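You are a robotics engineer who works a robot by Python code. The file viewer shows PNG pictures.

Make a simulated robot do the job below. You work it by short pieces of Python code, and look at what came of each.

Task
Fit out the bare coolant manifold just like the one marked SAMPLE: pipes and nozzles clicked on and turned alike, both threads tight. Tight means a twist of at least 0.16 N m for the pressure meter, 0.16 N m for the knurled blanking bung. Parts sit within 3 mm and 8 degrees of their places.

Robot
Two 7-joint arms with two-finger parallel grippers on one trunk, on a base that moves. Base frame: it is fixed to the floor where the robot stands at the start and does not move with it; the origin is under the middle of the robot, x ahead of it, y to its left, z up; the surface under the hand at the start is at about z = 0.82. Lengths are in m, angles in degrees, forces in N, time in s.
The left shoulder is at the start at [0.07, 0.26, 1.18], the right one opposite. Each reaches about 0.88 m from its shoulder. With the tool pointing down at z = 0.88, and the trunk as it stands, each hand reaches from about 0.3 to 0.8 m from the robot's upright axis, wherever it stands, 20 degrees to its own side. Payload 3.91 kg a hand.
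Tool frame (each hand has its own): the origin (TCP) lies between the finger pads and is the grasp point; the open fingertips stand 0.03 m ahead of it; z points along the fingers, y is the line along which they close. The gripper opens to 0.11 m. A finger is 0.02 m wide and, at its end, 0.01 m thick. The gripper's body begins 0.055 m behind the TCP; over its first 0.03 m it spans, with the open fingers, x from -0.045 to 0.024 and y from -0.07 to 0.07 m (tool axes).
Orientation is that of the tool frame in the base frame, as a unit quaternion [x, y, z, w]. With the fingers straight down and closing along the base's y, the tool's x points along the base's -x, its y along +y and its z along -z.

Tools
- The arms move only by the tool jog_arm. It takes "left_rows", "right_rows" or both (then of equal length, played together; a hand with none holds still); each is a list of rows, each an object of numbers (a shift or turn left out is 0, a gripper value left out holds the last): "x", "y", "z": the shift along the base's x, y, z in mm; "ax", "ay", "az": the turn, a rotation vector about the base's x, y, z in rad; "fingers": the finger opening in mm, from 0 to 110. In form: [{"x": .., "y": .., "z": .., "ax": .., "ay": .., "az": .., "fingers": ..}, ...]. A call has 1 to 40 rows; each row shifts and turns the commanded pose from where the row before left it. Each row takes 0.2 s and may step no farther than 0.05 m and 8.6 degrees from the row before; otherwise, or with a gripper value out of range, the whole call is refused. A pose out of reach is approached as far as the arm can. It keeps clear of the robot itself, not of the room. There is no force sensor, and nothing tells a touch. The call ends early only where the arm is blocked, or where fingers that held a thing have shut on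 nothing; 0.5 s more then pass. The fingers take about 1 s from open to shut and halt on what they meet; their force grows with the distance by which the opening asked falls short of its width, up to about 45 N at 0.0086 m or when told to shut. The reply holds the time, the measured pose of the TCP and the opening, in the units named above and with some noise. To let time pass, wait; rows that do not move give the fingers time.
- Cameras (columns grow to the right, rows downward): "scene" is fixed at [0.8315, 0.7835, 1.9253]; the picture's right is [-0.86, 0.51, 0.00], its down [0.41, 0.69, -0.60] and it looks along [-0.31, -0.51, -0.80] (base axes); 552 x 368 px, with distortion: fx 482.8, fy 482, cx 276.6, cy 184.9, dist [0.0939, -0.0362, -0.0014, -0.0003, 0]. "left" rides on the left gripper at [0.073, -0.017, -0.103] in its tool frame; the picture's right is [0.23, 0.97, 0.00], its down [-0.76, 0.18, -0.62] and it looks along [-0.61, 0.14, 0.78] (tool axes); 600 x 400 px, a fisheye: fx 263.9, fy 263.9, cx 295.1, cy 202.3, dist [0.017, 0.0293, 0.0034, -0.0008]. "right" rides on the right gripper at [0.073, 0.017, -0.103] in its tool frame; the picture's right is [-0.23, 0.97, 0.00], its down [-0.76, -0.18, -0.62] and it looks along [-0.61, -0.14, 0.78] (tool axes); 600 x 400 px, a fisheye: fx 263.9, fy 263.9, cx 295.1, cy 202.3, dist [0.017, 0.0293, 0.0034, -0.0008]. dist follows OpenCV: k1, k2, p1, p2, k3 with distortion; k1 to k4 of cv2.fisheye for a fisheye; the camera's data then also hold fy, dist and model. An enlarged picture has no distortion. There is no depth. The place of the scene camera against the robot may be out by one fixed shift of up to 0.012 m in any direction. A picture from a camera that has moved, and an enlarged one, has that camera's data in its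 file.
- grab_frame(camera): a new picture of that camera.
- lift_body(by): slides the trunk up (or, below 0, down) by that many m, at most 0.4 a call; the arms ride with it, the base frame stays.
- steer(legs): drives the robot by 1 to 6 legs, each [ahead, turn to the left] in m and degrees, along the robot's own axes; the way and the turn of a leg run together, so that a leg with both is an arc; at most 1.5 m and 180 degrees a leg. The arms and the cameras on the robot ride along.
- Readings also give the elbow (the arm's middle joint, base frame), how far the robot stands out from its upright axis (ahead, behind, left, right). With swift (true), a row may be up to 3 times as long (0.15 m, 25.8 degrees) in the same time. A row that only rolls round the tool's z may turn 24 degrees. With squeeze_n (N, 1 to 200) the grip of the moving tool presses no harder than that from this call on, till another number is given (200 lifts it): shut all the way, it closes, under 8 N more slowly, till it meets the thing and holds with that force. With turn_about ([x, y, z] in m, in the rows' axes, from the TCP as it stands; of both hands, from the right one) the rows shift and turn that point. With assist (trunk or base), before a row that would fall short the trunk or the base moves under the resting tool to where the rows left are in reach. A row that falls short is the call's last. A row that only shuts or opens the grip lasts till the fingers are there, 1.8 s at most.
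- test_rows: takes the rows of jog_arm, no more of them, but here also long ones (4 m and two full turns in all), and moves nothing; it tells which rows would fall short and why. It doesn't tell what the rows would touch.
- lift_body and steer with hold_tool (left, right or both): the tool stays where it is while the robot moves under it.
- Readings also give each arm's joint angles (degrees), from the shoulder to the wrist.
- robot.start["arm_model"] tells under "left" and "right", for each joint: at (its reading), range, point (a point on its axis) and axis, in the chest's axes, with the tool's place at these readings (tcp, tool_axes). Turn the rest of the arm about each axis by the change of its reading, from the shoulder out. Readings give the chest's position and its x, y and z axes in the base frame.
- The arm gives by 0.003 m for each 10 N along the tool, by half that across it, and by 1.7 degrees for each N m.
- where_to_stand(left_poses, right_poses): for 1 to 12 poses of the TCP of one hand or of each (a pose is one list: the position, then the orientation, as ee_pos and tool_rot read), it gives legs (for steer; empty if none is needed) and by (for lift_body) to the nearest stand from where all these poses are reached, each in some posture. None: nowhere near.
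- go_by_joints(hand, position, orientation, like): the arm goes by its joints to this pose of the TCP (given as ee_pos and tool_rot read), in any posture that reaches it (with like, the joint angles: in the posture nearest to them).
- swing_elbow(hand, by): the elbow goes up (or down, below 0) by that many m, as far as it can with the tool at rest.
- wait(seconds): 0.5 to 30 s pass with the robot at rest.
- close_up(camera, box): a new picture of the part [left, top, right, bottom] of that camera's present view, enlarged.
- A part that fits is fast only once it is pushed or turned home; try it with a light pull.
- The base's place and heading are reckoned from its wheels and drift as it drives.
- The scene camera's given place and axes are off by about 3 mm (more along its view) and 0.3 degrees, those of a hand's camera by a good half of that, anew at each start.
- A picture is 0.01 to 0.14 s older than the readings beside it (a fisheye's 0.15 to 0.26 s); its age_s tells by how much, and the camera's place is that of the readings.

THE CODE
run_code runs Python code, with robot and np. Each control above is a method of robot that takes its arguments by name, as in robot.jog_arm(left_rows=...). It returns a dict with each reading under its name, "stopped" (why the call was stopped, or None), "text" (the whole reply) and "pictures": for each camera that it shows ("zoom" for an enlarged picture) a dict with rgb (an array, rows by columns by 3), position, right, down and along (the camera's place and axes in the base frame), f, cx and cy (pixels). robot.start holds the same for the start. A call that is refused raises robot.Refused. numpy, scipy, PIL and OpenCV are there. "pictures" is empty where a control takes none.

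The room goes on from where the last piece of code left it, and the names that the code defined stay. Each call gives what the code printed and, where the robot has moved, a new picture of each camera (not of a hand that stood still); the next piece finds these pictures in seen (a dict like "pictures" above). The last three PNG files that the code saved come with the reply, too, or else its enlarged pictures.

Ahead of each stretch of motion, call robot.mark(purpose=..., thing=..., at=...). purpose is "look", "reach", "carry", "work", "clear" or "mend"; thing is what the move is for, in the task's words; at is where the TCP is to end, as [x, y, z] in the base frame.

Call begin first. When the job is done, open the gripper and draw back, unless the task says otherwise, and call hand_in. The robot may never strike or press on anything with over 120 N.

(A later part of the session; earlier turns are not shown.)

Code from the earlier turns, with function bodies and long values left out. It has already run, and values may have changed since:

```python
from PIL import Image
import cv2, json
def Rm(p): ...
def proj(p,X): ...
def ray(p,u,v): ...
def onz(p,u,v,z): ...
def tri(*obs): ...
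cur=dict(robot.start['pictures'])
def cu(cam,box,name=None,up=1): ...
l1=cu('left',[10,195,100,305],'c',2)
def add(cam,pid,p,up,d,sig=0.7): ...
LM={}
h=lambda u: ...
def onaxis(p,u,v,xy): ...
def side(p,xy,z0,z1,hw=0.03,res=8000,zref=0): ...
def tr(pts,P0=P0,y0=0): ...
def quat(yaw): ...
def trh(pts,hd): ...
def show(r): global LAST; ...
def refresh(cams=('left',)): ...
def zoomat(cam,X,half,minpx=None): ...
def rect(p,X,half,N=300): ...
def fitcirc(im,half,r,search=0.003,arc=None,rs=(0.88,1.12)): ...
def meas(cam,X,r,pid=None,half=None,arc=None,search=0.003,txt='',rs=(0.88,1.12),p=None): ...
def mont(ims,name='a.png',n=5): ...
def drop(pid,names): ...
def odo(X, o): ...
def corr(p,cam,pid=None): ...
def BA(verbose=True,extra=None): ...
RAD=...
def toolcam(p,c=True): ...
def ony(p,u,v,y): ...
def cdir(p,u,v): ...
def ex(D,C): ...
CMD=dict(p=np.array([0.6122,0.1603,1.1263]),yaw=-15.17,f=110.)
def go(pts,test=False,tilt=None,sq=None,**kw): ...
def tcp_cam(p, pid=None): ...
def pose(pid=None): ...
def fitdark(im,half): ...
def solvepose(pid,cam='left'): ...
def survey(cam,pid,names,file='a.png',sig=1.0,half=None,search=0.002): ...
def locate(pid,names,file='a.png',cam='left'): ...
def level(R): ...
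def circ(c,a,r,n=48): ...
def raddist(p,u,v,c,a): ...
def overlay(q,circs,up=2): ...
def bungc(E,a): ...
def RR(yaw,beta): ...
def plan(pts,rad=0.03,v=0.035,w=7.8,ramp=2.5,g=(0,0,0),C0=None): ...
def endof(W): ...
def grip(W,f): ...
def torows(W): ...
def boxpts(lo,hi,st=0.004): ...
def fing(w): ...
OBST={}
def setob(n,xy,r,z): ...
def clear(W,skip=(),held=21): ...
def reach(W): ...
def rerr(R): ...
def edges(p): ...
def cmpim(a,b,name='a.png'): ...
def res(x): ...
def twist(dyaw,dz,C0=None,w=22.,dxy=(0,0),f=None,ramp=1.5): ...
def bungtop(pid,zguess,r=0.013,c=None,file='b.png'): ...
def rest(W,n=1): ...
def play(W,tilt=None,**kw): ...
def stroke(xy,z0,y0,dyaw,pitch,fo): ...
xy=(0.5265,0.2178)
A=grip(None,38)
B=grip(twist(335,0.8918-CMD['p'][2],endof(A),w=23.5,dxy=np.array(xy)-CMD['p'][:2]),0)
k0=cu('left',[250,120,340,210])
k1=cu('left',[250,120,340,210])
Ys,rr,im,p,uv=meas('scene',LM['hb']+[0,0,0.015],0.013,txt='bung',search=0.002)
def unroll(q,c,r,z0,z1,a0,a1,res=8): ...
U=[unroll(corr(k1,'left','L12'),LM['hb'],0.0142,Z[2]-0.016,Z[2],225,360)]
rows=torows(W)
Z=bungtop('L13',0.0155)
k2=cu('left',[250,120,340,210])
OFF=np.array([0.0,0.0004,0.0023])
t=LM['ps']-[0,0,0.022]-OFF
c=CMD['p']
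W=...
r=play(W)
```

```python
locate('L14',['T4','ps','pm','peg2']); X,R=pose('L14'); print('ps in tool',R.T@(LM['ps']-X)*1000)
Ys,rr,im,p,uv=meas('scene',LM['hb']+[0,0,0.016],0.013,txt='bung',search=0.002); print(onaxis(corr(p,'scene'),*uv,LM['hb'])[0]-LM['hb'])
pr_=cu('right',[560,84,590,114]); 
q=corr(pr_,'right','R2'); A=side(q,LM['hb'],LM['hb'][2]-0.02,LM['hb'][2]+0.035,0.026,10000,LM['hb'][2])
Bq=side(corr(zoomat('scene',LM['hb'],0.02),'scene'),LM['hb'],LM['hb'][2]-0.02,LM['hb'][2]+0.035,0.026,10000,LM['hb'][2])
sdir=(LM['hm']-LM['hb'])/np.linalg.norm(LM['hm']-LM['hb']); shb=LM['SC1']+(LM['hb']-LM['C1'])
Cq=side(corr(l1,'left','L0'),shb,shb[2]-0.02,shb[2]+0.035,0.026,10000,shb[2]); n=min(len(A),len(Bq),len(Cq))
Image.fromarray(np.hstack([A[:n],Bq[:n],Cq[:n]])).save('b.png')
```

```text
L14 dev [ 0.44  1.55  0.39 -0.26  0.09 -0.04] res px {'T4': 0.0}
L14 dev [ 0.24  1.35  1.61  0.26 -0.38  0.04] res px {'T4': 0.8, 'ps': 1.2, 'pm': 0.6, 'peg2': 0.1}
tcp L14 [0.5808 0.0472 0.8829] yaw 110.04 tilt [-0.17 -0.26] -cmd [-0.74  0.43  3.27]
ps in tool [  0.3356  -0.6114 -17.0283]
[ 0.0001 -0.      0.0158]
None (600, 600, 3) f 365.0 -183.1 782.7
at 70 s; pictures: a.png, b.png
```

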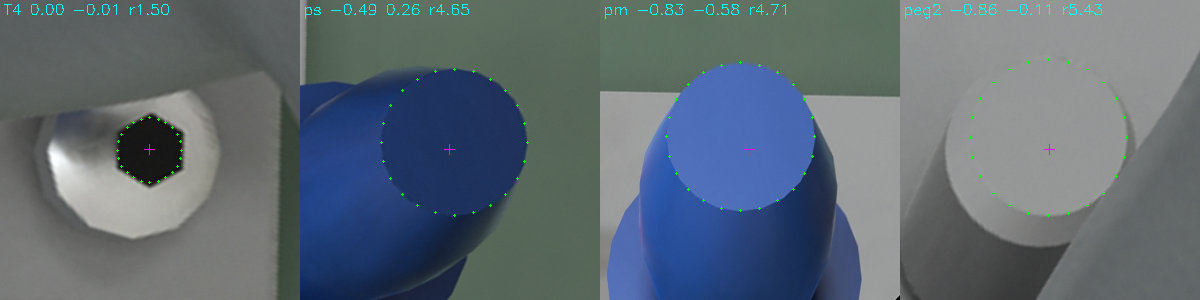

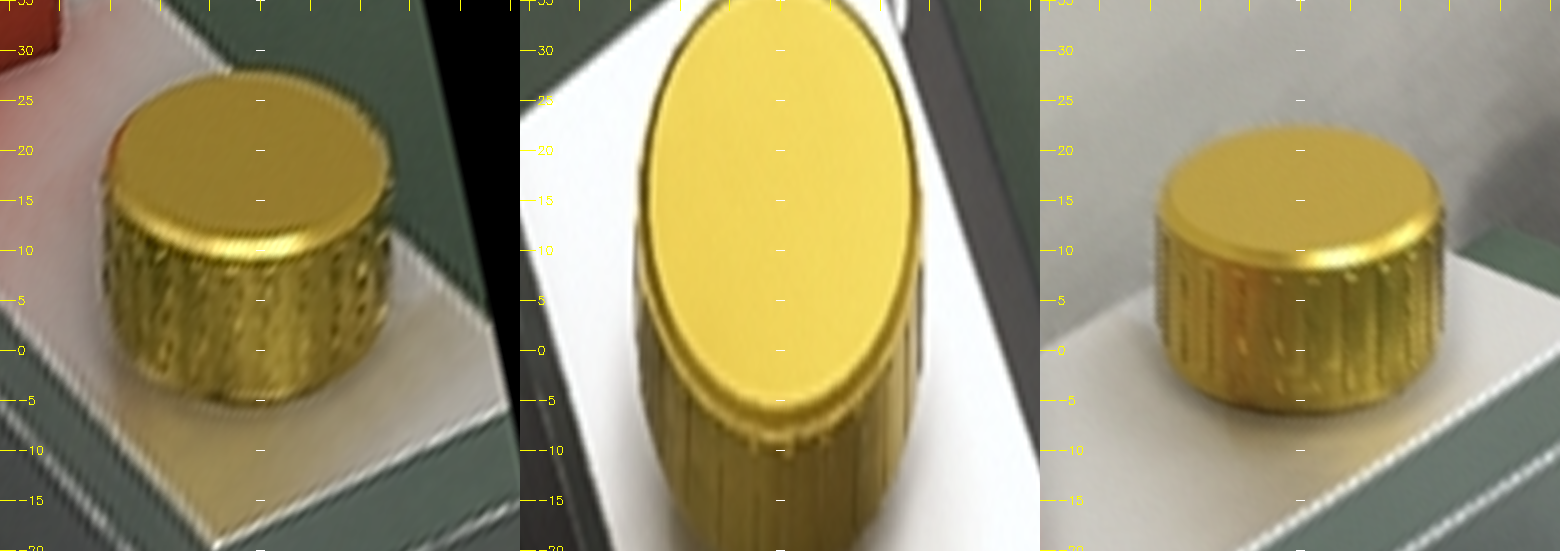

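```python
c=CMD['p']+R@np.array([0.0002,-0.00036,0])
W=np.array([np.r_[c-[0,0,0.0025],-250,32,0],np.r_[c-[0,0,0.004],-250,26,0],np.r_[c-[0,0,0.004],-250,0,0]])
r=play(W,tilt=level(R)*0.7,squeeze_n=200)
assert 0.017<r['left_gripper_width']<0.022
refresh(('left',)); BOXP=[235,115,355,235]; k0=cu('left',BOXP)
OBST.pop('ps'); s1=LM['s1'].copy(); c=CMD['p']; OFF=np.array([-0.0003,0.0006,0.0028]); t=s1+[0,0,0.004+0.0507]-OFF
W=rest(plan([(c[0],c[1],0.958,-247,0,1.8),(t[0],t[1],0.962,-200,0,1.1),(t[0],t[1],t[2],-200,0,2.5)],rad=[0.045,0.02]),2); clear(W)
robot.mark(purpose='carry',thing='short pipe',at=[float(v) for v in t-[0,0,0.016]])
r=play(W)
refresh(('left','scene','right')); k1=cu('left',BOXP); cmpim(k0,k1,'b.png')
```

```text
t 71.4 stop None pos [0.582, 0.047, 0.88] yaw 109.95 tilt [0.07 0.09] w 0.0183 q [102.2, 21.8, -119.6, 94.4, -64.5, 9.3, -73.0] chest [0.0007, -0.0006, 1.1789]
   rows 3 cmd [0.5819 0.0467 0.8756] -250.0 err mm [0.1 0.3 4.4] [110.0, -250.0]
None (600, 600, 3) f 1253.1 300.4 438.8
rows 17 clearance mm {}
t 74.9 stop None pos [0.5282, 0.2721, 0.9371] yaw 160.19 tilt [0.15 0.21] w 0.0183 q [117.2, 57.0, -125.1, 118.9, -72.9, 6.9, -36.3] chest [-0.0003, -0.0001, 1.1803]
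   rows 17 cmd [0.5276 0.2728 0.9338] -200.0 err mm [ 0.6 -0.7  3.3] [130.0, -210.0]
None (600, 600, 3) f 1253.1 300.4 438.8
at 75 s; pictures: scene, left, b.png
```

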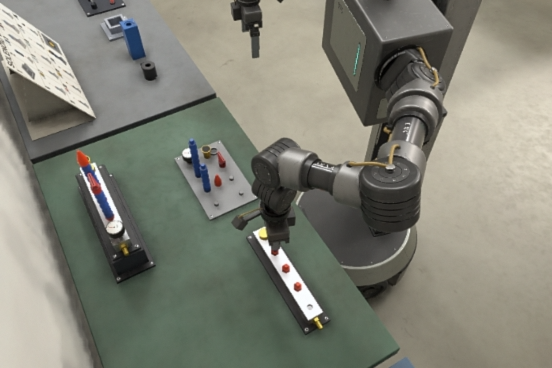

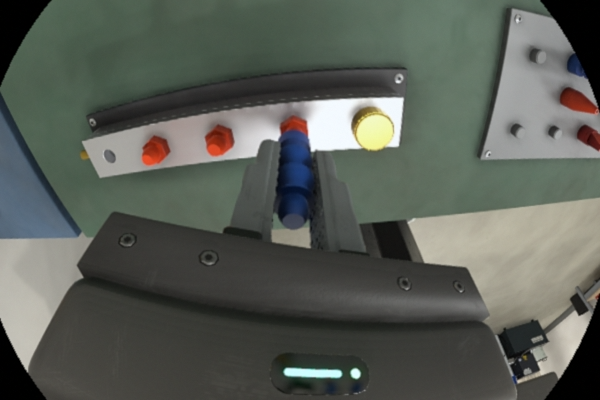

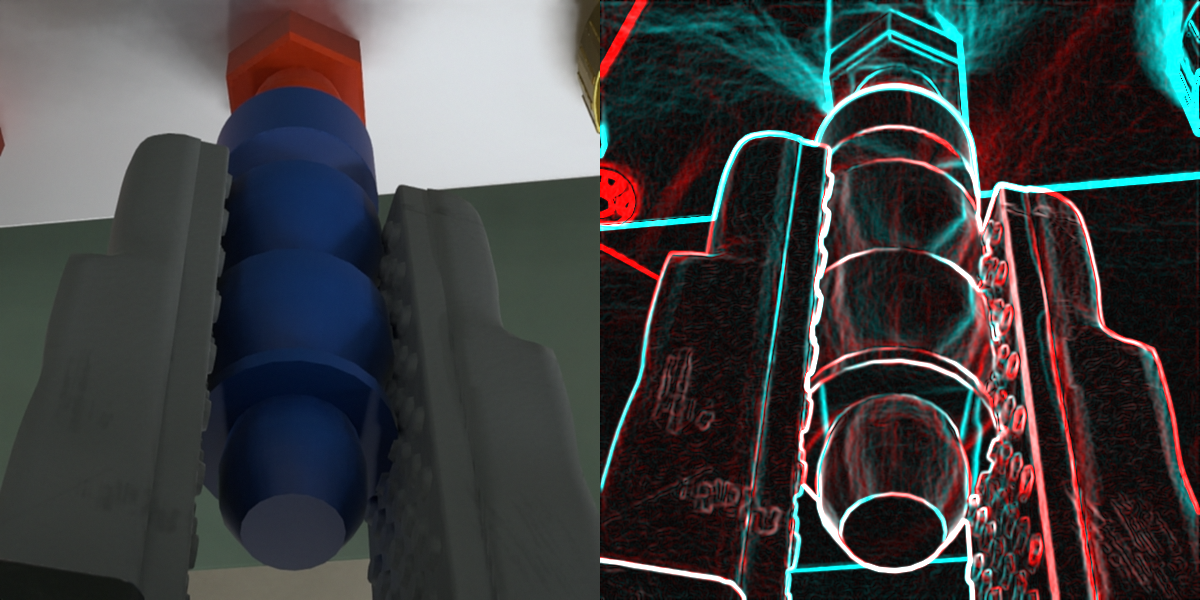

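```python
locate('L15',['M2','M4','T3','T4','s2','s3','hm','peg1','peg2'])
BA(['s1','s2','s3','hb','hm','pl','pm'],ex)
X,R=pose('L15')
def held(pid,ztop,L,target,rt_=0.00455,rb=0.0102,file='b.png'):
    X,R=tcp_cam(cur['left'],pid); az=np.degrees(np.arctan2(*(corr(cur['left'],'left',pid)['position']-X)[[1,0]]))
    T,rr,im,p,uv=meas('left',X+R@[0,0,ztop],rt_,pid,txt='top')
    B,r2,im2,p2,uv2=meas('left',X+R@[0,0,ztop+L],rb,pid,txt='foot',arc=(az-75,az+75),search=0.0015,rs=(0.97,1.03))
    print('top in tool',(R.T@(T-X)*1000).round(2),'foot in tool',(R.T@(B-X)*1000).round(2),'top-target',((T-target)*1000).round(2),'foot-target',((B-target)*1000).round(2))
    mont([im,im2],file); return T,B
T,B=held('L15',-0.021,0.0716,LM['s1'])
p=zoomat('scene',LM['s1'],0.02); Image.fromarray(side(corr(p,'scene'),LM['s1'],0.85,0.92,0.026,10000,LM['hb'][2])).save('c.png')
```

```text
L15 dev [-1.36  0.08 -0.55 -0.09  0.27 -0.62] res px {'M2': 0.4, 'M4': 0.2, 'T3': 0.2, 'T4': 0.7}
L15 dev [-1.12  0.22 -0.6   0.15 -0.35 -0.97] res px {'M2': 1.5, 'M4': 0.8, 'T3': 0.2, 'T4': 0.4, 's2': 0.7, 's3': 0.7, 'hm': 1.9, 'peg1': 0.3, 'peg2': 0.3}
rms 0.40 bad [] odo [ 0.7126 -0.5673 -2.3731]
left [ 0.1597 -0.6019  1.1878 -1.9159  1.5668 -1.1125] sd [0.1425 0.3781 0.5888 0.9828 1.0392 0.8173]
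hb [0.5261 0.2175 0.8598] [0.4 0.3 0.7]
hm [0.5302 0.4375 0.8599] [0.5 0.6 0.7]
pl [ 0.579  -0.0746  0.9794] [0.5 1.  1. ]
pm [ 0.5801 -0.0136  0.9403] [0.4 0.5 0.6]
s1 [0.5272 0.2725 0.8822] [0.4 0.4 0.6]
s2 [0.5282 0.3274 0.8822] [0.4 0.5 0.6]
s3 [0.5293 0.3824 0.8822] [0.5 0.5 0.7]
tcp L15 [0.5272 0.2722 0.9364] yaw 160.12 tilt [0.1  0.15] -cmd [-0.44 -0.6   2.56]
top in tool [ -0.97  -0.08 -21.  ] foot in tool [-0.73 -0.27 50.6 ] top-target [-0.94  0.05 75.21] foot-target [-0.53  0.33  3.61]
at 75 s; pictures: a.png, b.png, c.png
```

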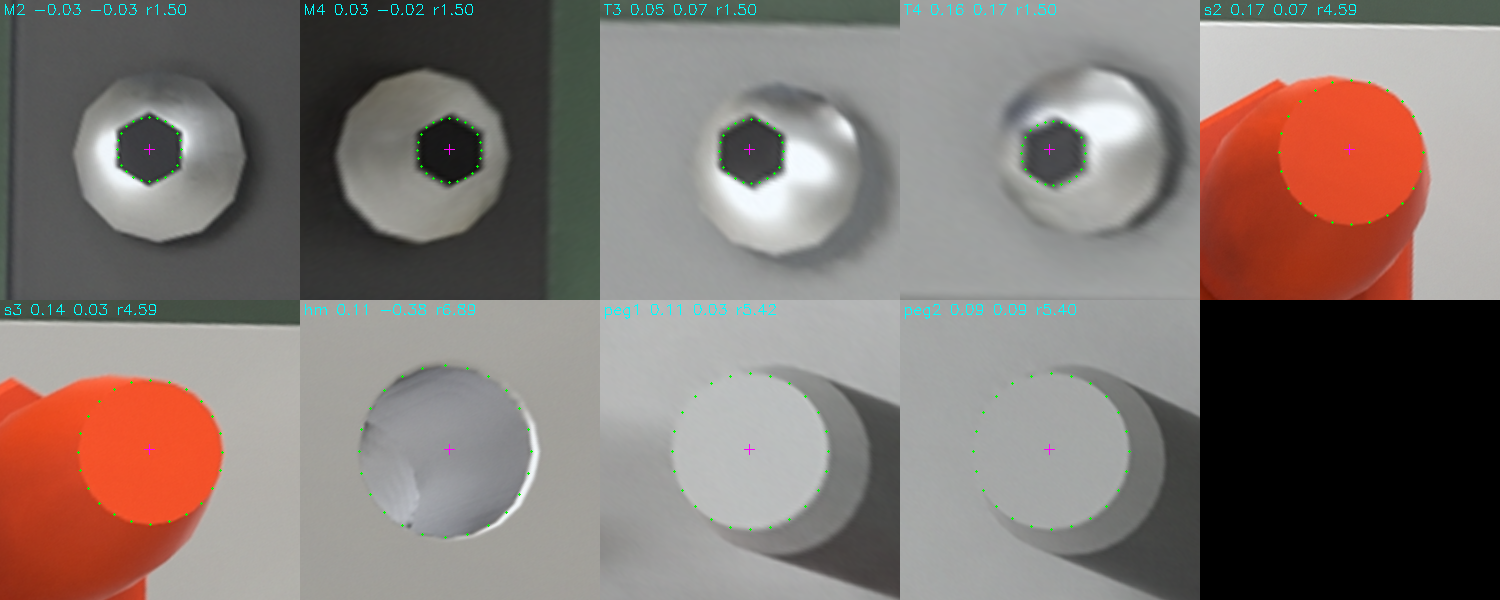

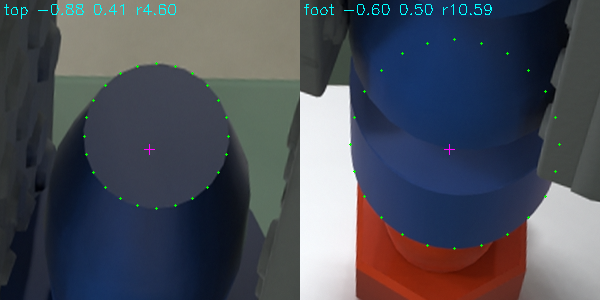

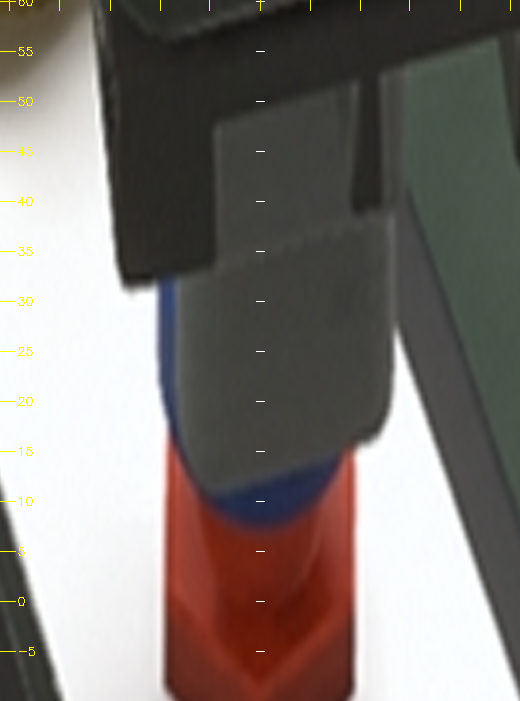

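```python
def zrows(dzs,dxy=(0,0),C0=None):
    C=C0 or CMD; return np.array([np.r_[C['p']+np.r_[dxy,dz/1000],C['yaw'],C['f'],0] for dz in dzs])
H=dict(X=X.copy(),c=CMD['p'].copy())
robot.mark(purpose='work',thing='short pipe',at=[float(v) for v in CMD['p']-[0,0,0.0166]])
r=play(rest(zrows([-2,-6,-10,-14,-17,-20,-22.5],(0.0003,-0.0002)),2))
locate('L16',['M2','M4','T3','T4','s2','s3']); X,R=pose('L16'); print('moved',(X-H['X'])*1000)
k2=cu('left',BOXP); cmpim(k1,k2,'b.png')
```

```text
t 76.8 stop None pos [0.5277, 0.2729, 0.9195] yaw 160.30 tilt [ 0. -0.] w 0.0183 q [114.6, 57.0, -125.2, 117.9, -71.5, 5.2, -36.9] chest [-0.0012, 0.0001, 1.1798]
   rows 9 cmd [0.5279 0.2726 0.9113] -200.0 err mm [-0.2  0.3  8.2] [130.0, -210.0]
L16 dev [ 0.86  0.02 -0.95  1.3  -0.53  0.41] res px {'M2': 0.3, 'M4': 0.1, 'T3': 0.5, 'T4': 0.5}
L16 dev [ 0.78  0.1  -0.94  1.56 -0.31  0.4 ] res px {'M2': 0.3, 'M4': 0.2, 'T3': 0.6, 'T4': 0.4, 's2': 0.4, 's3': 0.2}
tcp L16 [0.5275 0.2719 0.9209] yaw 160.20 tilt [-0.01  0.07] -cmd [-0.39 -0.67  9.59]
moved [  0.3498  -0.2677 -15.4701]
None (600, 600, 3) f 1253.1 300.4 438.8
at 77 s; pictures: scene, left, a.png, b.png
```

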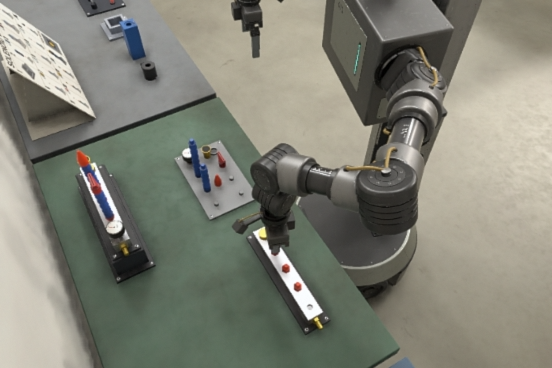

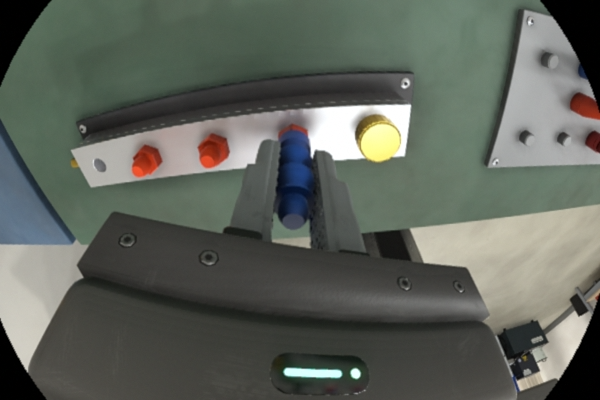

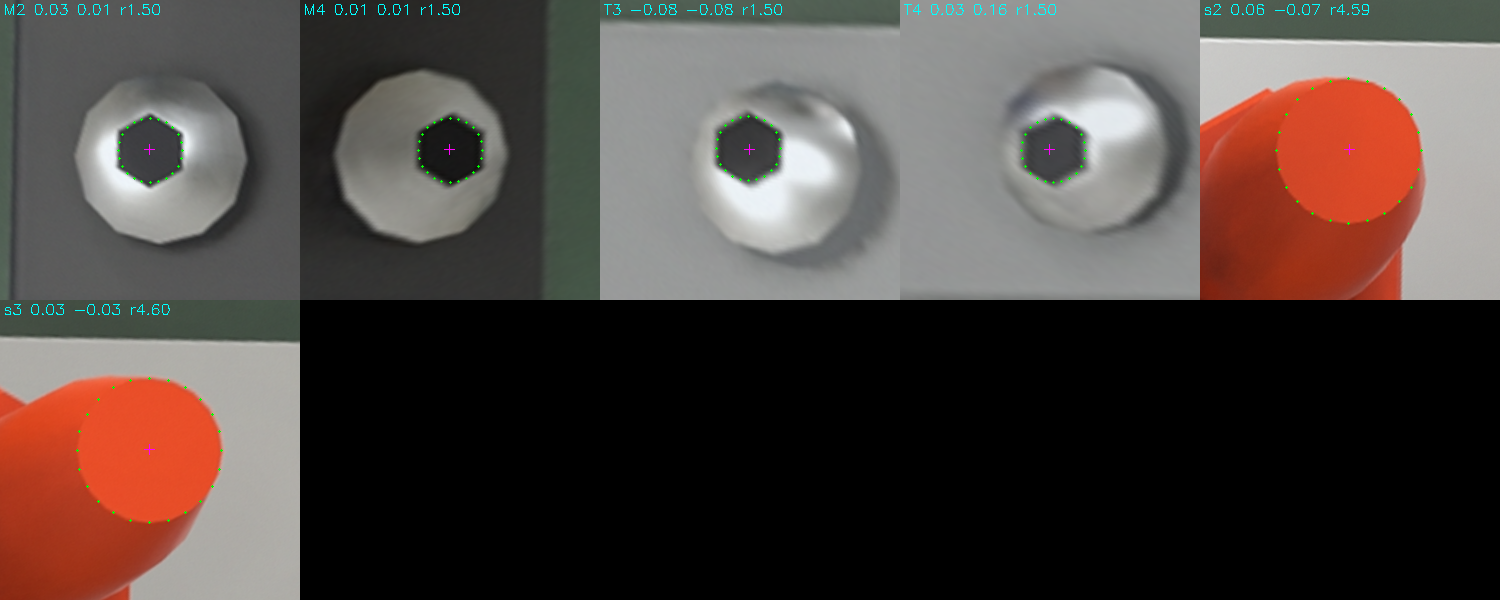

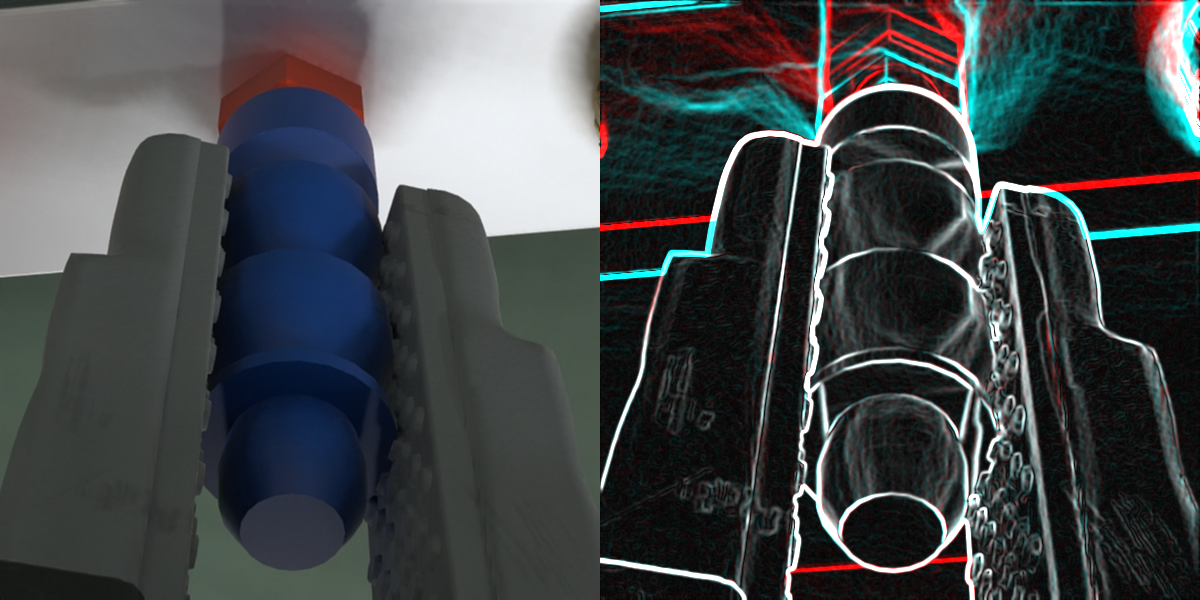

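```python
Xs=X.copy()
r=play(rest(zrows([4,7.5,9]),2))
locate('L17',['M2','M4','T3','T4','s2','s3']); X,R=pose('L17'); print('moved',(X-Xs)*1000)
k3=cu('left',BOXP); cmpim(k2,k3,'a.png')
```

```text
t 77.9 stop None pos [0.5278, 0.273, 0.9195] yaw 160.42 tilt [-0.11  0.02] w 0.0183 q [114.7, 57.0, -125.0, 118.2, -71.8, 5.3, -36.7] chest [0.0002, -0.0008, 1.1803]
   rows 5 cmd [0.5279 0.2726 0.9203] -200.0 err mm [-0.1  0.4 -0.8] [130.0, -210.0]
L17 dev [ 1.24 -0.58 -0.35  1.12 -1.13  1.16] res px {'M2': 0.1, 'M4': 0.1, 'T3': 0.4, 'T4': 0.5}
L17 dev [ 1.22 -0.44 -0.32  1.7  -1.07  1.09] res px {'M2': 0.1, 'M4': 0.4, 'T3': 0.3, 'T4': 0.4, 's2': 0.3, 's3': 0.2}
tcp L17 [0.5277 0.272  0.9209] yaw 160.18 tilt [-0.16  0.06] -cmd [-0.28 -0.59  0.57]
moved [ 0.1141  0.0748 -0.0277]
None (600, 600, 3) f 1253.1 300.4 438.8
at 78 s; pictures: scene, a.png
```

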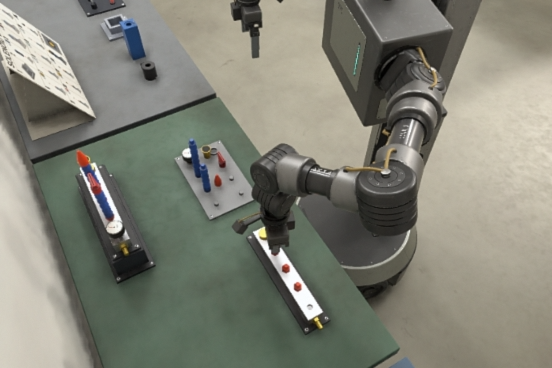

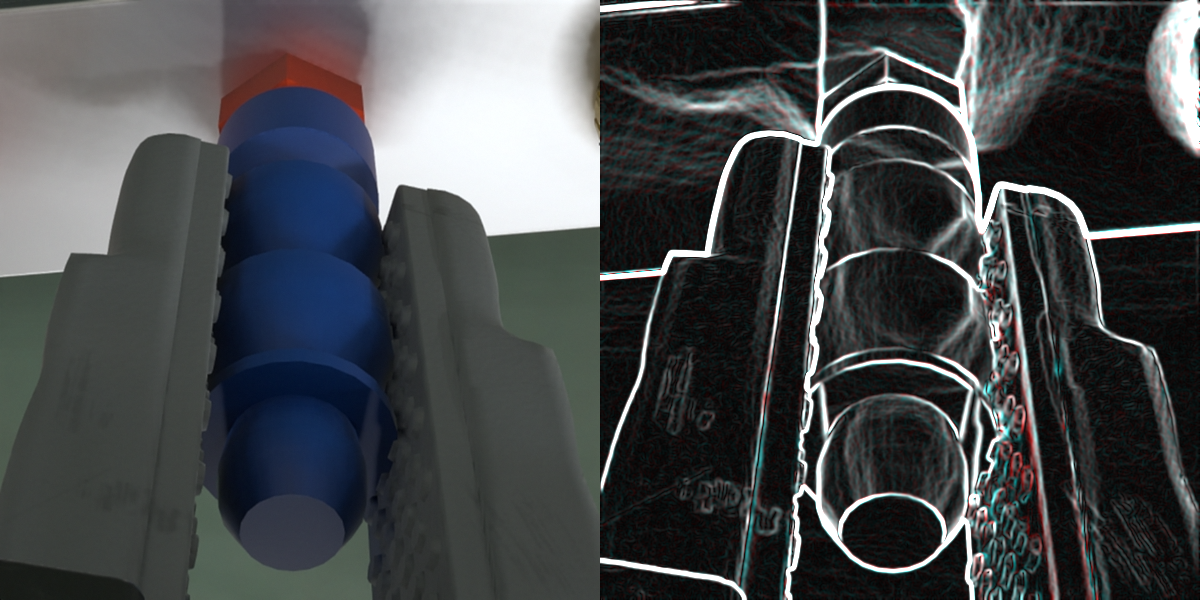

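```python
robot.mark(purpose='clear',thing='short pipe',at=[float(CMD['p'][0]),float(CMD['p'][1]),0.99])
r=play(grip(None,38))
locate('L18',['M2','M4','T3','T4','s2','s3']); X,R=pose('L18'); print('sprang',(X-Xs)*1000)
Z=bungtop('L18',0.060,0.00455,LM['s1'])
assert (X-Xs)[2]>0.001
LM['p1']=np.r_[LM['s1'][:2],Z[2]]; RAD['p1']=0.00455; setob('s1',LM['s1'],0.0105,Z[2])
OFF=np.array([-0.0006,-0.0002,0.003]); t=LM['pl']-[0,0,0.021]-OFF; c=CMD['p']
W=rest(plan([(c[0],c[1],1.02,-196,38,1.2),(t[0],t[1],1.05,-130,38),(t[0],t[1],t[2]+0.004,-130,38,1.6)],rad=[0.045,0.035],v=0.04),2)
clear(W)
robot.mark(purpose='reach',thing='long pipe',at=[float(v) for v in t])
r=play(W)
```

```text
t 78.7 stop None pos [0.528, 0.2735, 0.9234] yaw 160.42 tilt [-0.11  0.02] w 0.0385 q [114.9, 57.0, -124.9, 118.1, -71.9, 5.5, -36.8] chest [-0.0002, -0.0009, 1.1805]
   rows 1 cmd [0.5279 0.2726 0.9203] -200.0 err mm [0.1 0.9 3.1] [130.0, -210.0]
L18 dev [-0.51 -0.3  -1.06  0.73 -2.    0.42] res px {'M2': 0.1, 'M4': 0.1, 'T3': 0.3, 'T4': 0.5}
L18 dev [-0.45 -0.15 -1.    1.34 -2.1   0.23] res px {'M2': 0.3, 'M4': 0.4, 'T3': 0.1, 'T4': 0.4, 's2': 0.4, 's3': 0.2}
tcp L18 [0.5279 0.2719 0.9233] yaw 160.21 tilt [-0.1   0.04] -cmd [ 0.01 -0.63  3.  ]
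sprang [0.4044 0.0376 2.4108]
top over bar 60.08 mm, side miss 0.06, r 4.59 in tool [ -0.8894  -0.193  -18.9305]
rows 20 clearance mm {('fing', 's1'): (8.2, 0), ('fing', 'pl'): (8.1, 14)}
t 82.8 stop None pos [0.5801, -0.0762, 0.9626] yaw -129.95 tilt [0.11 0.3 ] w 0.0385 q [110.7, 3.6, -120.2, 79.9, -65.3, 25.3, 51.3] chest [0.0014, 0.0007, 1.1788]
   rows 20 cmd [ 0.5796 -0.0744  0.9594] -130.0 err mm [ 0.5 -1.8  3.2] [240.0, -130.0]
at 83 s; pictures: scene, left, a.png, b.png
```

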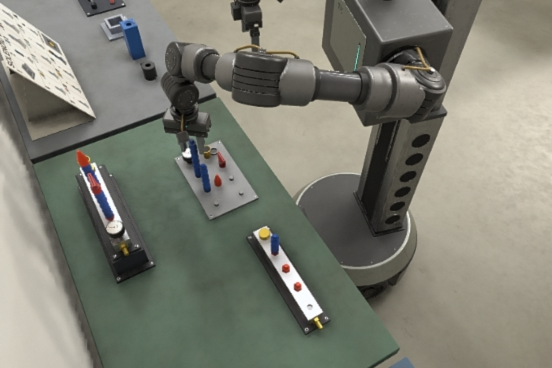

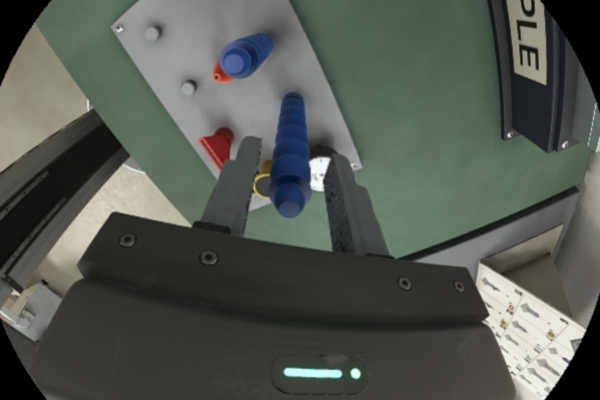

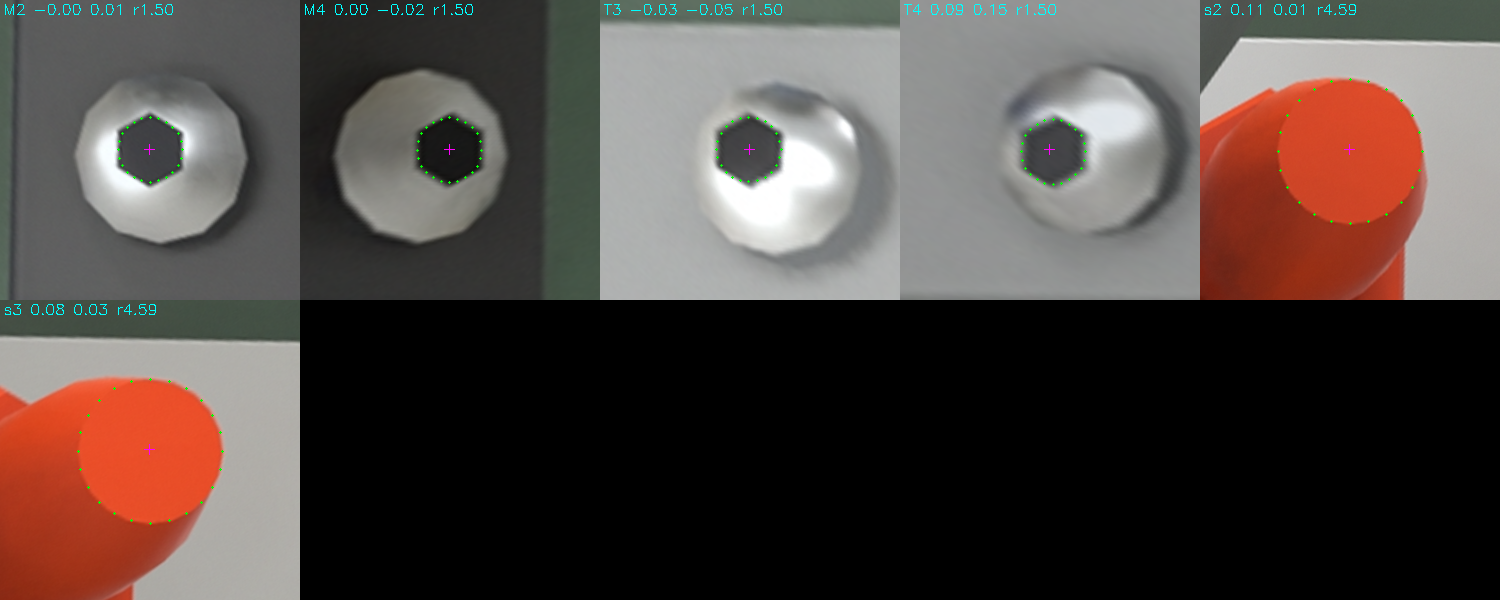

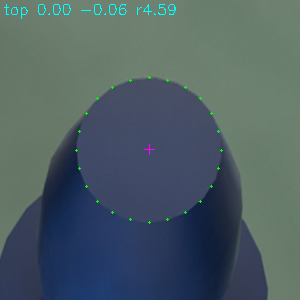

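```python
locate('L19',['T2','T3','pl','pm','peg1','peg2']); BA(['pl','pm','met'],ex); X,R=pose('L19'); print('pl in tool',R.T@(LM['pl']-X)*1000)
zt=(R.T@(LM['pl']-X))[2]
T,B=held('L19',zt,0.1516,LM['pl'],rb=0.0104)
```

```text
L19 dev [ 0.75 -1.19  0.03 -0.05 -0.48  1.84] res px {'T2': 0.2, 'T3': 0.3}
L19 dev [ 0.96 -1.46 -0.11 -0.87 -1.05  0.75] res px {'T2': 1.2, 'T3': 1.1, 'pl': 2.2, 'pm': 4.1, 'peg1': 1.4, 'peg2': 0.4}
rms 0.38 bad [] odo [ 0.7696 -0.6171 -2.6142]
left [ 0.1834 -0.5664  0.9157 -1.5473  1.4319 -0.9395] sd [0.1308 0.3696 0.5367 0.7742 0.9129 0.7843]
met [ 0.5781 -0.1339  0.8676] [0.5 0.6 0.7]
pl [ 0.5787 -0.074   0.9802] [0.4 0.6 0.7]
pm [ 0.5799 -0.0137  0.9404] [0.4 0.4 0.6]
tcp L19 [ 0.5795 -0.0767  0.9633] yaw -130.06 tilt [-0.1   0.27] -cmd [-0.04 -2.3   3.92]
pl in tool [  1.5649  -2.4397 -16.8355]
top in tool [  1.24  -2.1  -16.82] foot in tool [ -1.53  -0.78 134.76] top-target [ 0.05 -0.46 -0.01] foot-target [  -0.98   -2.7  -151.61]
at 83 s; pictures: a.png, b.png
```

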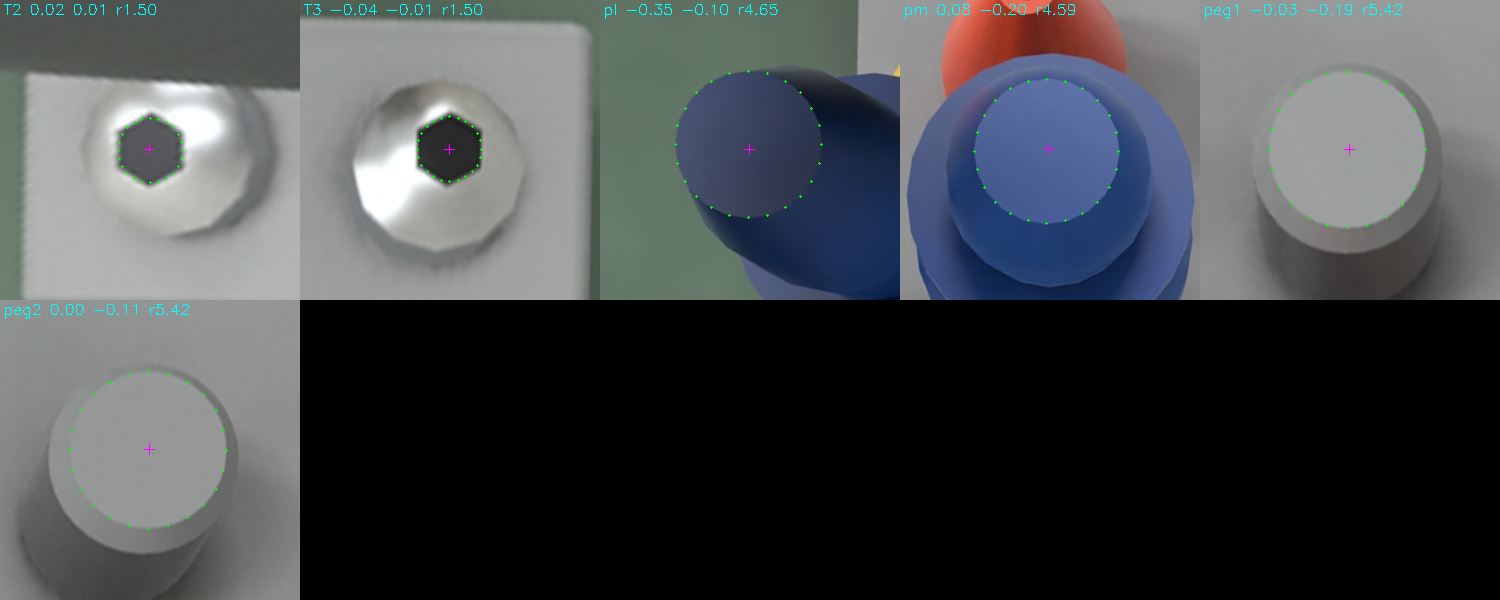

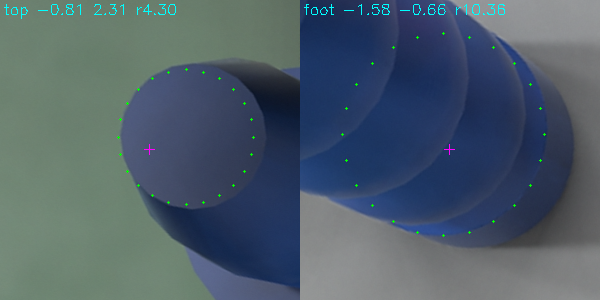

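```python
az=63
B,r2,im2,p2,uv2=meas('left',LM['pl']-[0,0,0.152],0.0104,'L19',txt='foot',arc=(az-75,az+75),search=0.0015,rs=(0.98,1.02)); mont([im2],'a.png'); print((B-LM['pl'])*1000)
assert np.linalg.norm((B-LM['pl'])[:2])<0.0012
d=LM['pl']-X; c=CMD['p']+[d[0],d[1],0]
W=np.array([np.r_[c-[0,0,0.0025],-130,32,0],np.r_[c-[0,0,0.0042],-130,26,0],np.r_[c-[0,0,0.0042],-130,0,0]])
r=play(W,tilt=level(R))
assert 0.017<r['left_gripper_width']<0.022
locate('L20',['T2','T3','pm','peg1','peg2'],'c.png'); X,R=pose('L20'); zt=X[2]-LM['pl'][2]; print(zt)
T,B=held('L20',zt,0.152,LM['pl'],rb=0.0104)
BOXL=[220,80,370,230]; k0=cu('left',BOXL)
```

```text
[   0.1348    0.1446 -152.    ]
t 84.0 stop None pos [0.5792, -0.0726, 0.9592] yaw -130.20 tilt [-0.31 -0.14] w 0.0181 q [110.3, 4.5, -120.0, 80.9, -64.9, 24.5, 51.5] chest [0.0016, 0.001, 1.1788]
   rows 3 cmd [ 0.5788 -0.0717  0.9552] -130.0 err mm [ 0.4 -0.9  4. ] [240.0, -120.0]
L20 dev [ 0.51  0.58  0.05 -0.53 -0.59  2.03] res px {'T2': 0.2, 'T3': 0.3}
L20 dev [-1.08  0.79 -0.19  0.57  4.3   4.52] res px {'T2': 0.4, 'T3': 0.3, 'pm': 0.4, 'peg1': 0.4, 'peg2': 0.4}
tcp L20 [ 0.5786 -0.0729  0.9591] yaw -130.11 tilt [ 0.08 -0.34] -cmd [-0.14 -1.21  3.9 ]
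-0.02107649280017254
top in tool [ -1.28  -0.26 -21.07] foot in tool [ -0.12   0.17 130.92] top-target [-1.15  0.41 -0.  ] foot-target [   0.13    0.11 -152.  ]
None (600, 600, 3) f 958.1 300.0 492.7
at 84 s; pictures: scene, left, a.png, c.png, b.png
```

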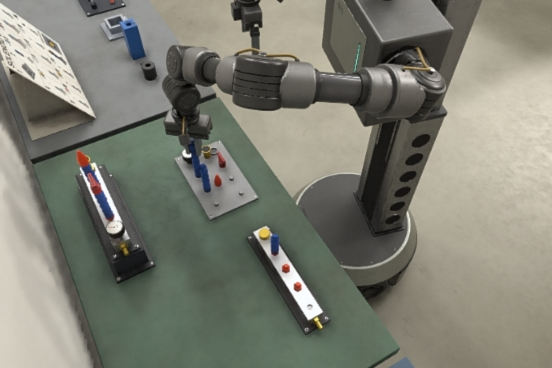

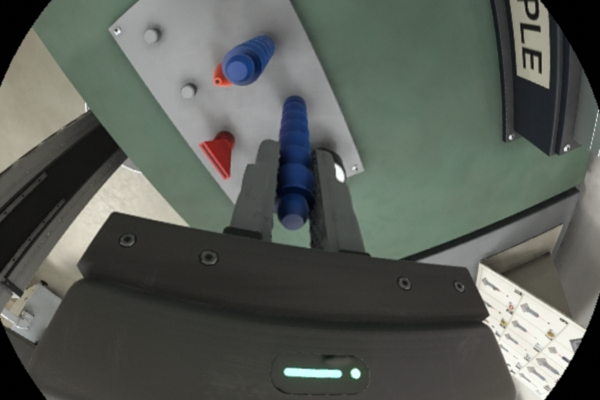

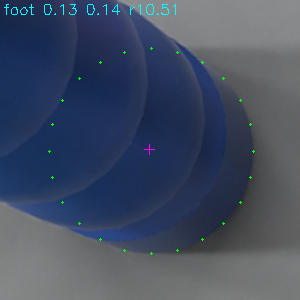

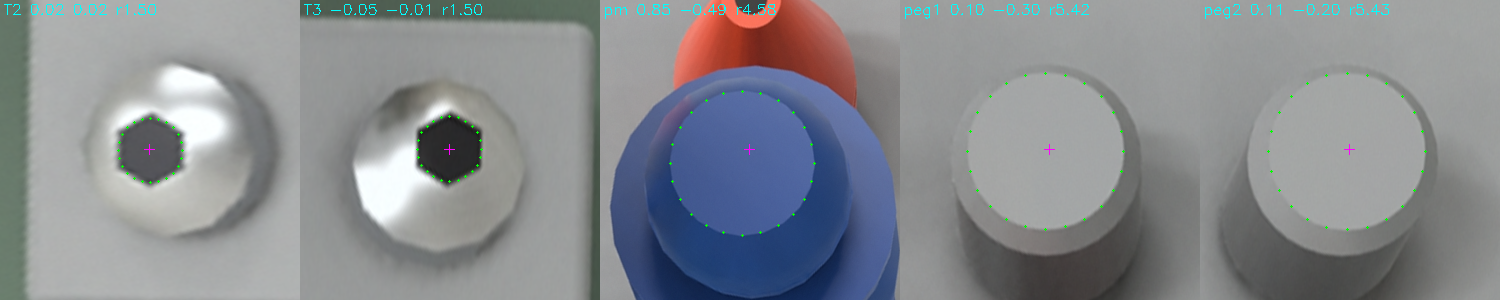

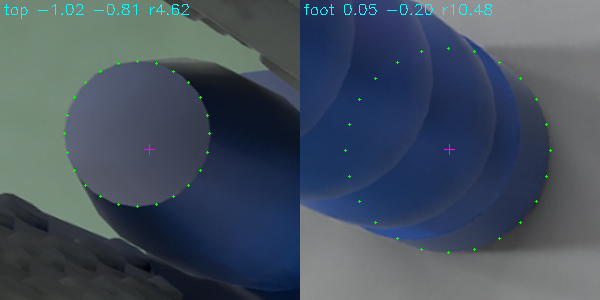

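```python
def clearheld(W,zb,r,skip=()):
    out={}
    Wf=np.vstack([np.linspace(W[i],W[i+1],5) for i in range(len(W)-1)])
    for q in Wf:
        for n,o in OBST.items():
            if n in skip: continue
            d=np.hypot(max(np.hypot(q[0]-o[0],q[1]-o[1])-o[2]-r,0),max(q[2]+0.003-zb-o[3],0))
            if d<0.03: out[n]=round(min(out.get(n,99),float(d)*1000),1)
    print('held clearance',out); return out
OBST.pop('pl'); c=CMD['p']; OFF=np.array([-0.0002,-0.0007,0.003]); t=LM['s2']+[0,0,0.004+0.1309]-OFF
W=rest(plan([(c[0],c[1],1.10,-125,0,1.4),(t[0],t[1],1.10,-70,0,1.1),(t[0],t[1],t[2],-70,0,2)],rad=[0.05,0.045],v=0.04),2); clear(W); o=clearheld(W,0.1309,0.0105,('s2',))
assert min(list(o.values())+[99])>10
robot.mark(purpose='carry',thing='long pipe',at=[float(v) for v in t-[0,0,0.016]])
r=play(W)
refresh(('left','scene','right')); k1=cu('left',BOXL); cmpim(k0,k1,'b.png')
```

```text
rows 24 clearance mm {}
held clearance {'met': 29.9, 'pm': 27.8, 's1': 26.4}
t 88.8 stop None pos [0.527, 0.329, 1.016] yaw -69.89 tilt [ 0.03 -0.16] w 0.0181 q [138.4, 60.8, -136.9, 116.7, -77.8, 17.9, 83.8] chest [0.0001, -0.0006, 1.1789]
   rows 24 cmd [0.5282 0.3283 1.0141] -70.0 err mm [-1.2  0.7  1.9] [250.0, -80.0]
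None (600, 600, 3) f 958.1 300.0 492.7
at 89 s; pictures: scene, left, b.png
```

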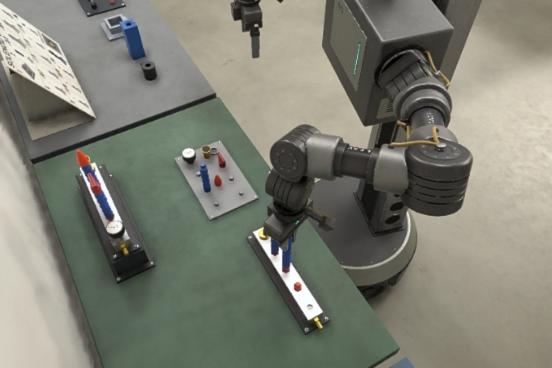

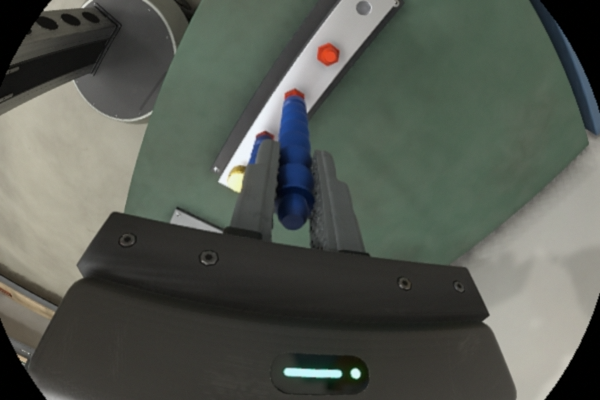

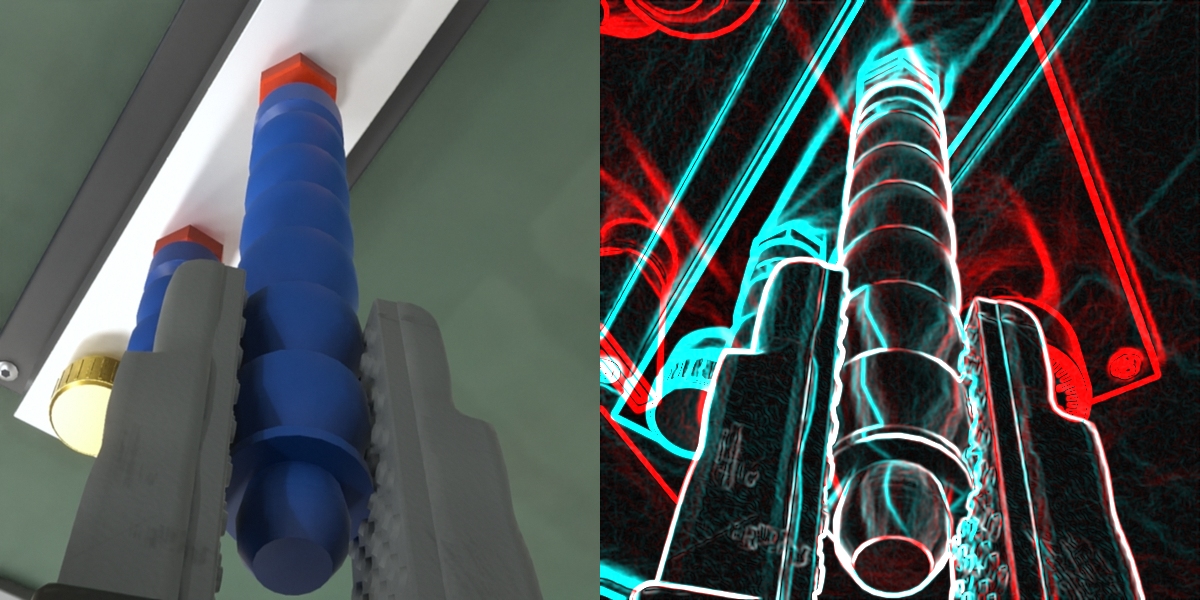

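```python
locate('L21',['M1','M4','T3','s3','hm']); X,R=pose('L21')
T,B=held('L21',zt,0.152,LM['s2'],rb=0.0105)
p=zoomat('scene',LM['s2'],0.02); Image.fromarray(side(corr(p,'scene'),LM['s2'],0.84,0.92,0.026,10000,LM['hb'][2])).save('c.png')
```

```text
L21 dev [ 0.25 -1.4  -0.64 -0.07  1.12 -2.35] res px {'M1': 0.6, 'M4': 0.3, 'T3': 0.3}
L21 dev [ 1.03 -0.81 -0.61  1.7  -0.66 -2.98] res px {'M1': 0.0, 'M4': 3.2, 'T3': 0.2, 's3': 1.5, 'hm': 1.9}
tcp L21 [0.5282 0.3285 1.0167] yaw -69.92 tilt [-0.01 -0.19] -cmd [0.01 0.24 2.54]
top in tool [ -1.27  -0.24 -21.07] foot in tool [ -0.22   0.03 130.92] top-target [  0.43  -0.26 155.51] foot-target [0.28 0.3  3.51]
at 89 s; pictures: a.png, b.png, c.png
```

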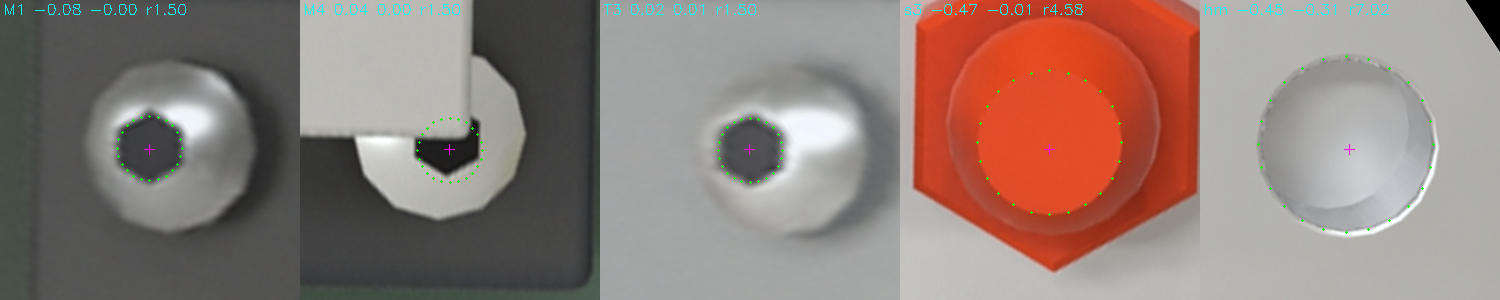

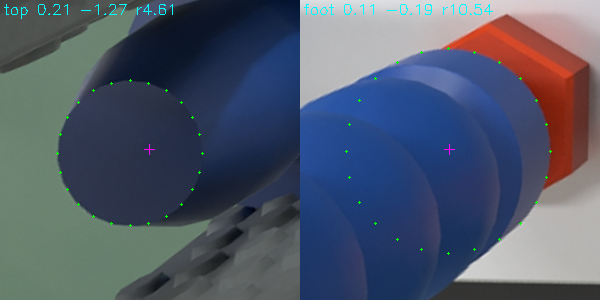

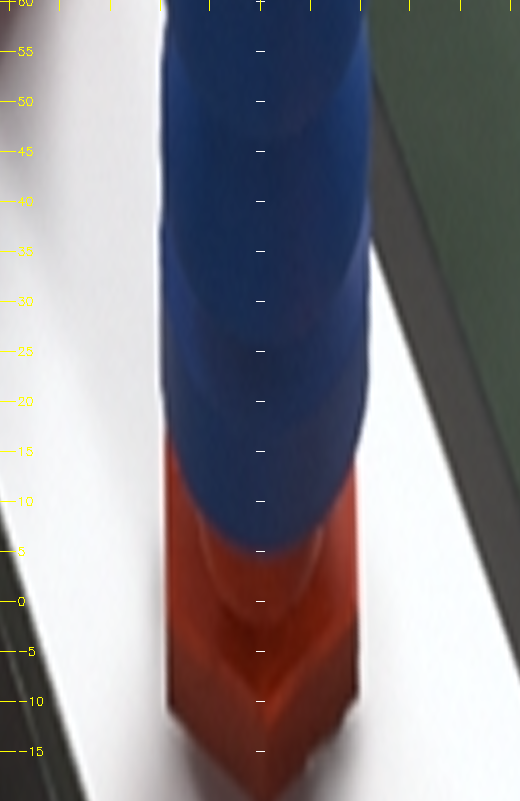

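```python
NID=[21]
def loc(names,file='a.png'):
    NID[0]+=1; pid='L%d'%NID[0]; locate(pid,names,file); X,R=pose(pid); return pid,X,R
def presspull(thing,gap,dxy,names,box,X0,push=7.0,pull=2.0,tilt=None):
    # gap: mm from the present pose to the seat
    ka=cu('left',box); robot.mark(purpose='work',thing=thing,at=[float(v) for v in CMD['p']-[0,0,gap/1000]])
    D=gap+push; r=play(rest(zrows(-D*np.array([0.09,0.27,0.45,0.62,0.77,0.9,1]),dxy),2),tilt=tilt)
    pid,X,R=loc(names); print('moved',(X-X0)*1000,'seat',-gap); kb=cu('left',box); cmpim(ka,kb,'b.png')
    if (X-X0)[2]*1000>-gap+0.8: print('NOT DOWN'); return X
    up=D+(X-X0)[2]*1000+pull
    r=play(rest(zrows(up*np.array([0.45,0.83,1])),2))
    pid,X2,R=loc(names); print('pull moved',(X2-X)*1000); kc=cu('left',box); cmpim(kb,kc,'c.png'); return X2
NM=['M1','T3','s3','hm']; drop('L21',['M4']); solvepose('L21'); X,R=pose('L21')
Xs=presspull('long pipe',15.5,(-0.00015,-0.00045),['M1','T3','s3'],BOXL,X)
```

```text
L21 dev [ 0.31 -0.58 -1.    1.49  1.31 -0.85] res px {'M1': 0.4, 'T3': 0.2, 's3': 0.7, 'hm': 0.5}
tcp L21 [0.5278 0.3283 1.0171] yaw -69.94 tilt [ 0.13 -0.11] -cmd [-0.39  0.02  3.  ]
None (600, 600, 3) f 958.1 300.0 492.7
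t 90.7 stop None pos [0.5274, 0.3284, 1.0017] yaw -69.89 tilt [ 0.09 -0.07] w 0.0181 q [135.9, 61.2, -136.9, 116.8, -76.3, 15.9, 84.0] chest [-0.0004, 0.0023, 1.1807]
   rows 9 cmd [0.5281 0.3278 0.9916] -70.0 err mm [-0.7  0.6 10.1] [250.0, -80.0]
L22 dev [-0.33 -0.94  0.93  0.47  0.55 -0.3 ] res px {'M1': 0.2, 'T3': 0.3}
L22 dev [-0.41 -1.02  1.63  0.22  0.06 -0.29] res px {'M1': 0.5, 'T3': 0.4, 's3': 0.1}
tcp L22 [0.5276 0.328  1.0012] yaw -69.95 tilt [ 0.23 -0.14] -cmd [-0.46  0.15  9.56]
moved [ -0.2166  -0.3225 -15.9417] seat -15.5
None (600, 600, 3) f 958.1 300.0 492.7
t 91.8 stop None pos [0.5276, 0.3285, 1.0017] yaw -69.89 tilt [ 0.03 -0.16] w 0.0181 q [136.1, 61.4, -136.6, 117.2, -76.6, 16.0, 84.3] chest [0.0018, 0.0006, 1.1794]
   rows 5 cmd [0.5281 0.3278 1.0002] -70.0 err mm [-0.5  0.7  1.5] [250.0, -80.0]
L23 dev [-0.31 -0.95  0.98  0.48  0.61 -0.35] res px {'M1': 0.3, 'T3': 0.3}
L23 dev [-0.41 -1.03  1.69  0.25  0.15 -0.31] res px {'M1': 0.4, 'T3': 0.3, 's3': 0.1}
tcp L23 [0.5278 0.3281 1.0012] yaw -69.94 tilt [ 0.16 -0.18] -cmd [-0.26  0.25  0.96]
pull moved [ 0.2026  0.1    -0.043 ]
None (600, 600, 3) f 958.1 300.0 492.7
at 92 s; pictures: scene, left, b.png, a.png, c.png
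```

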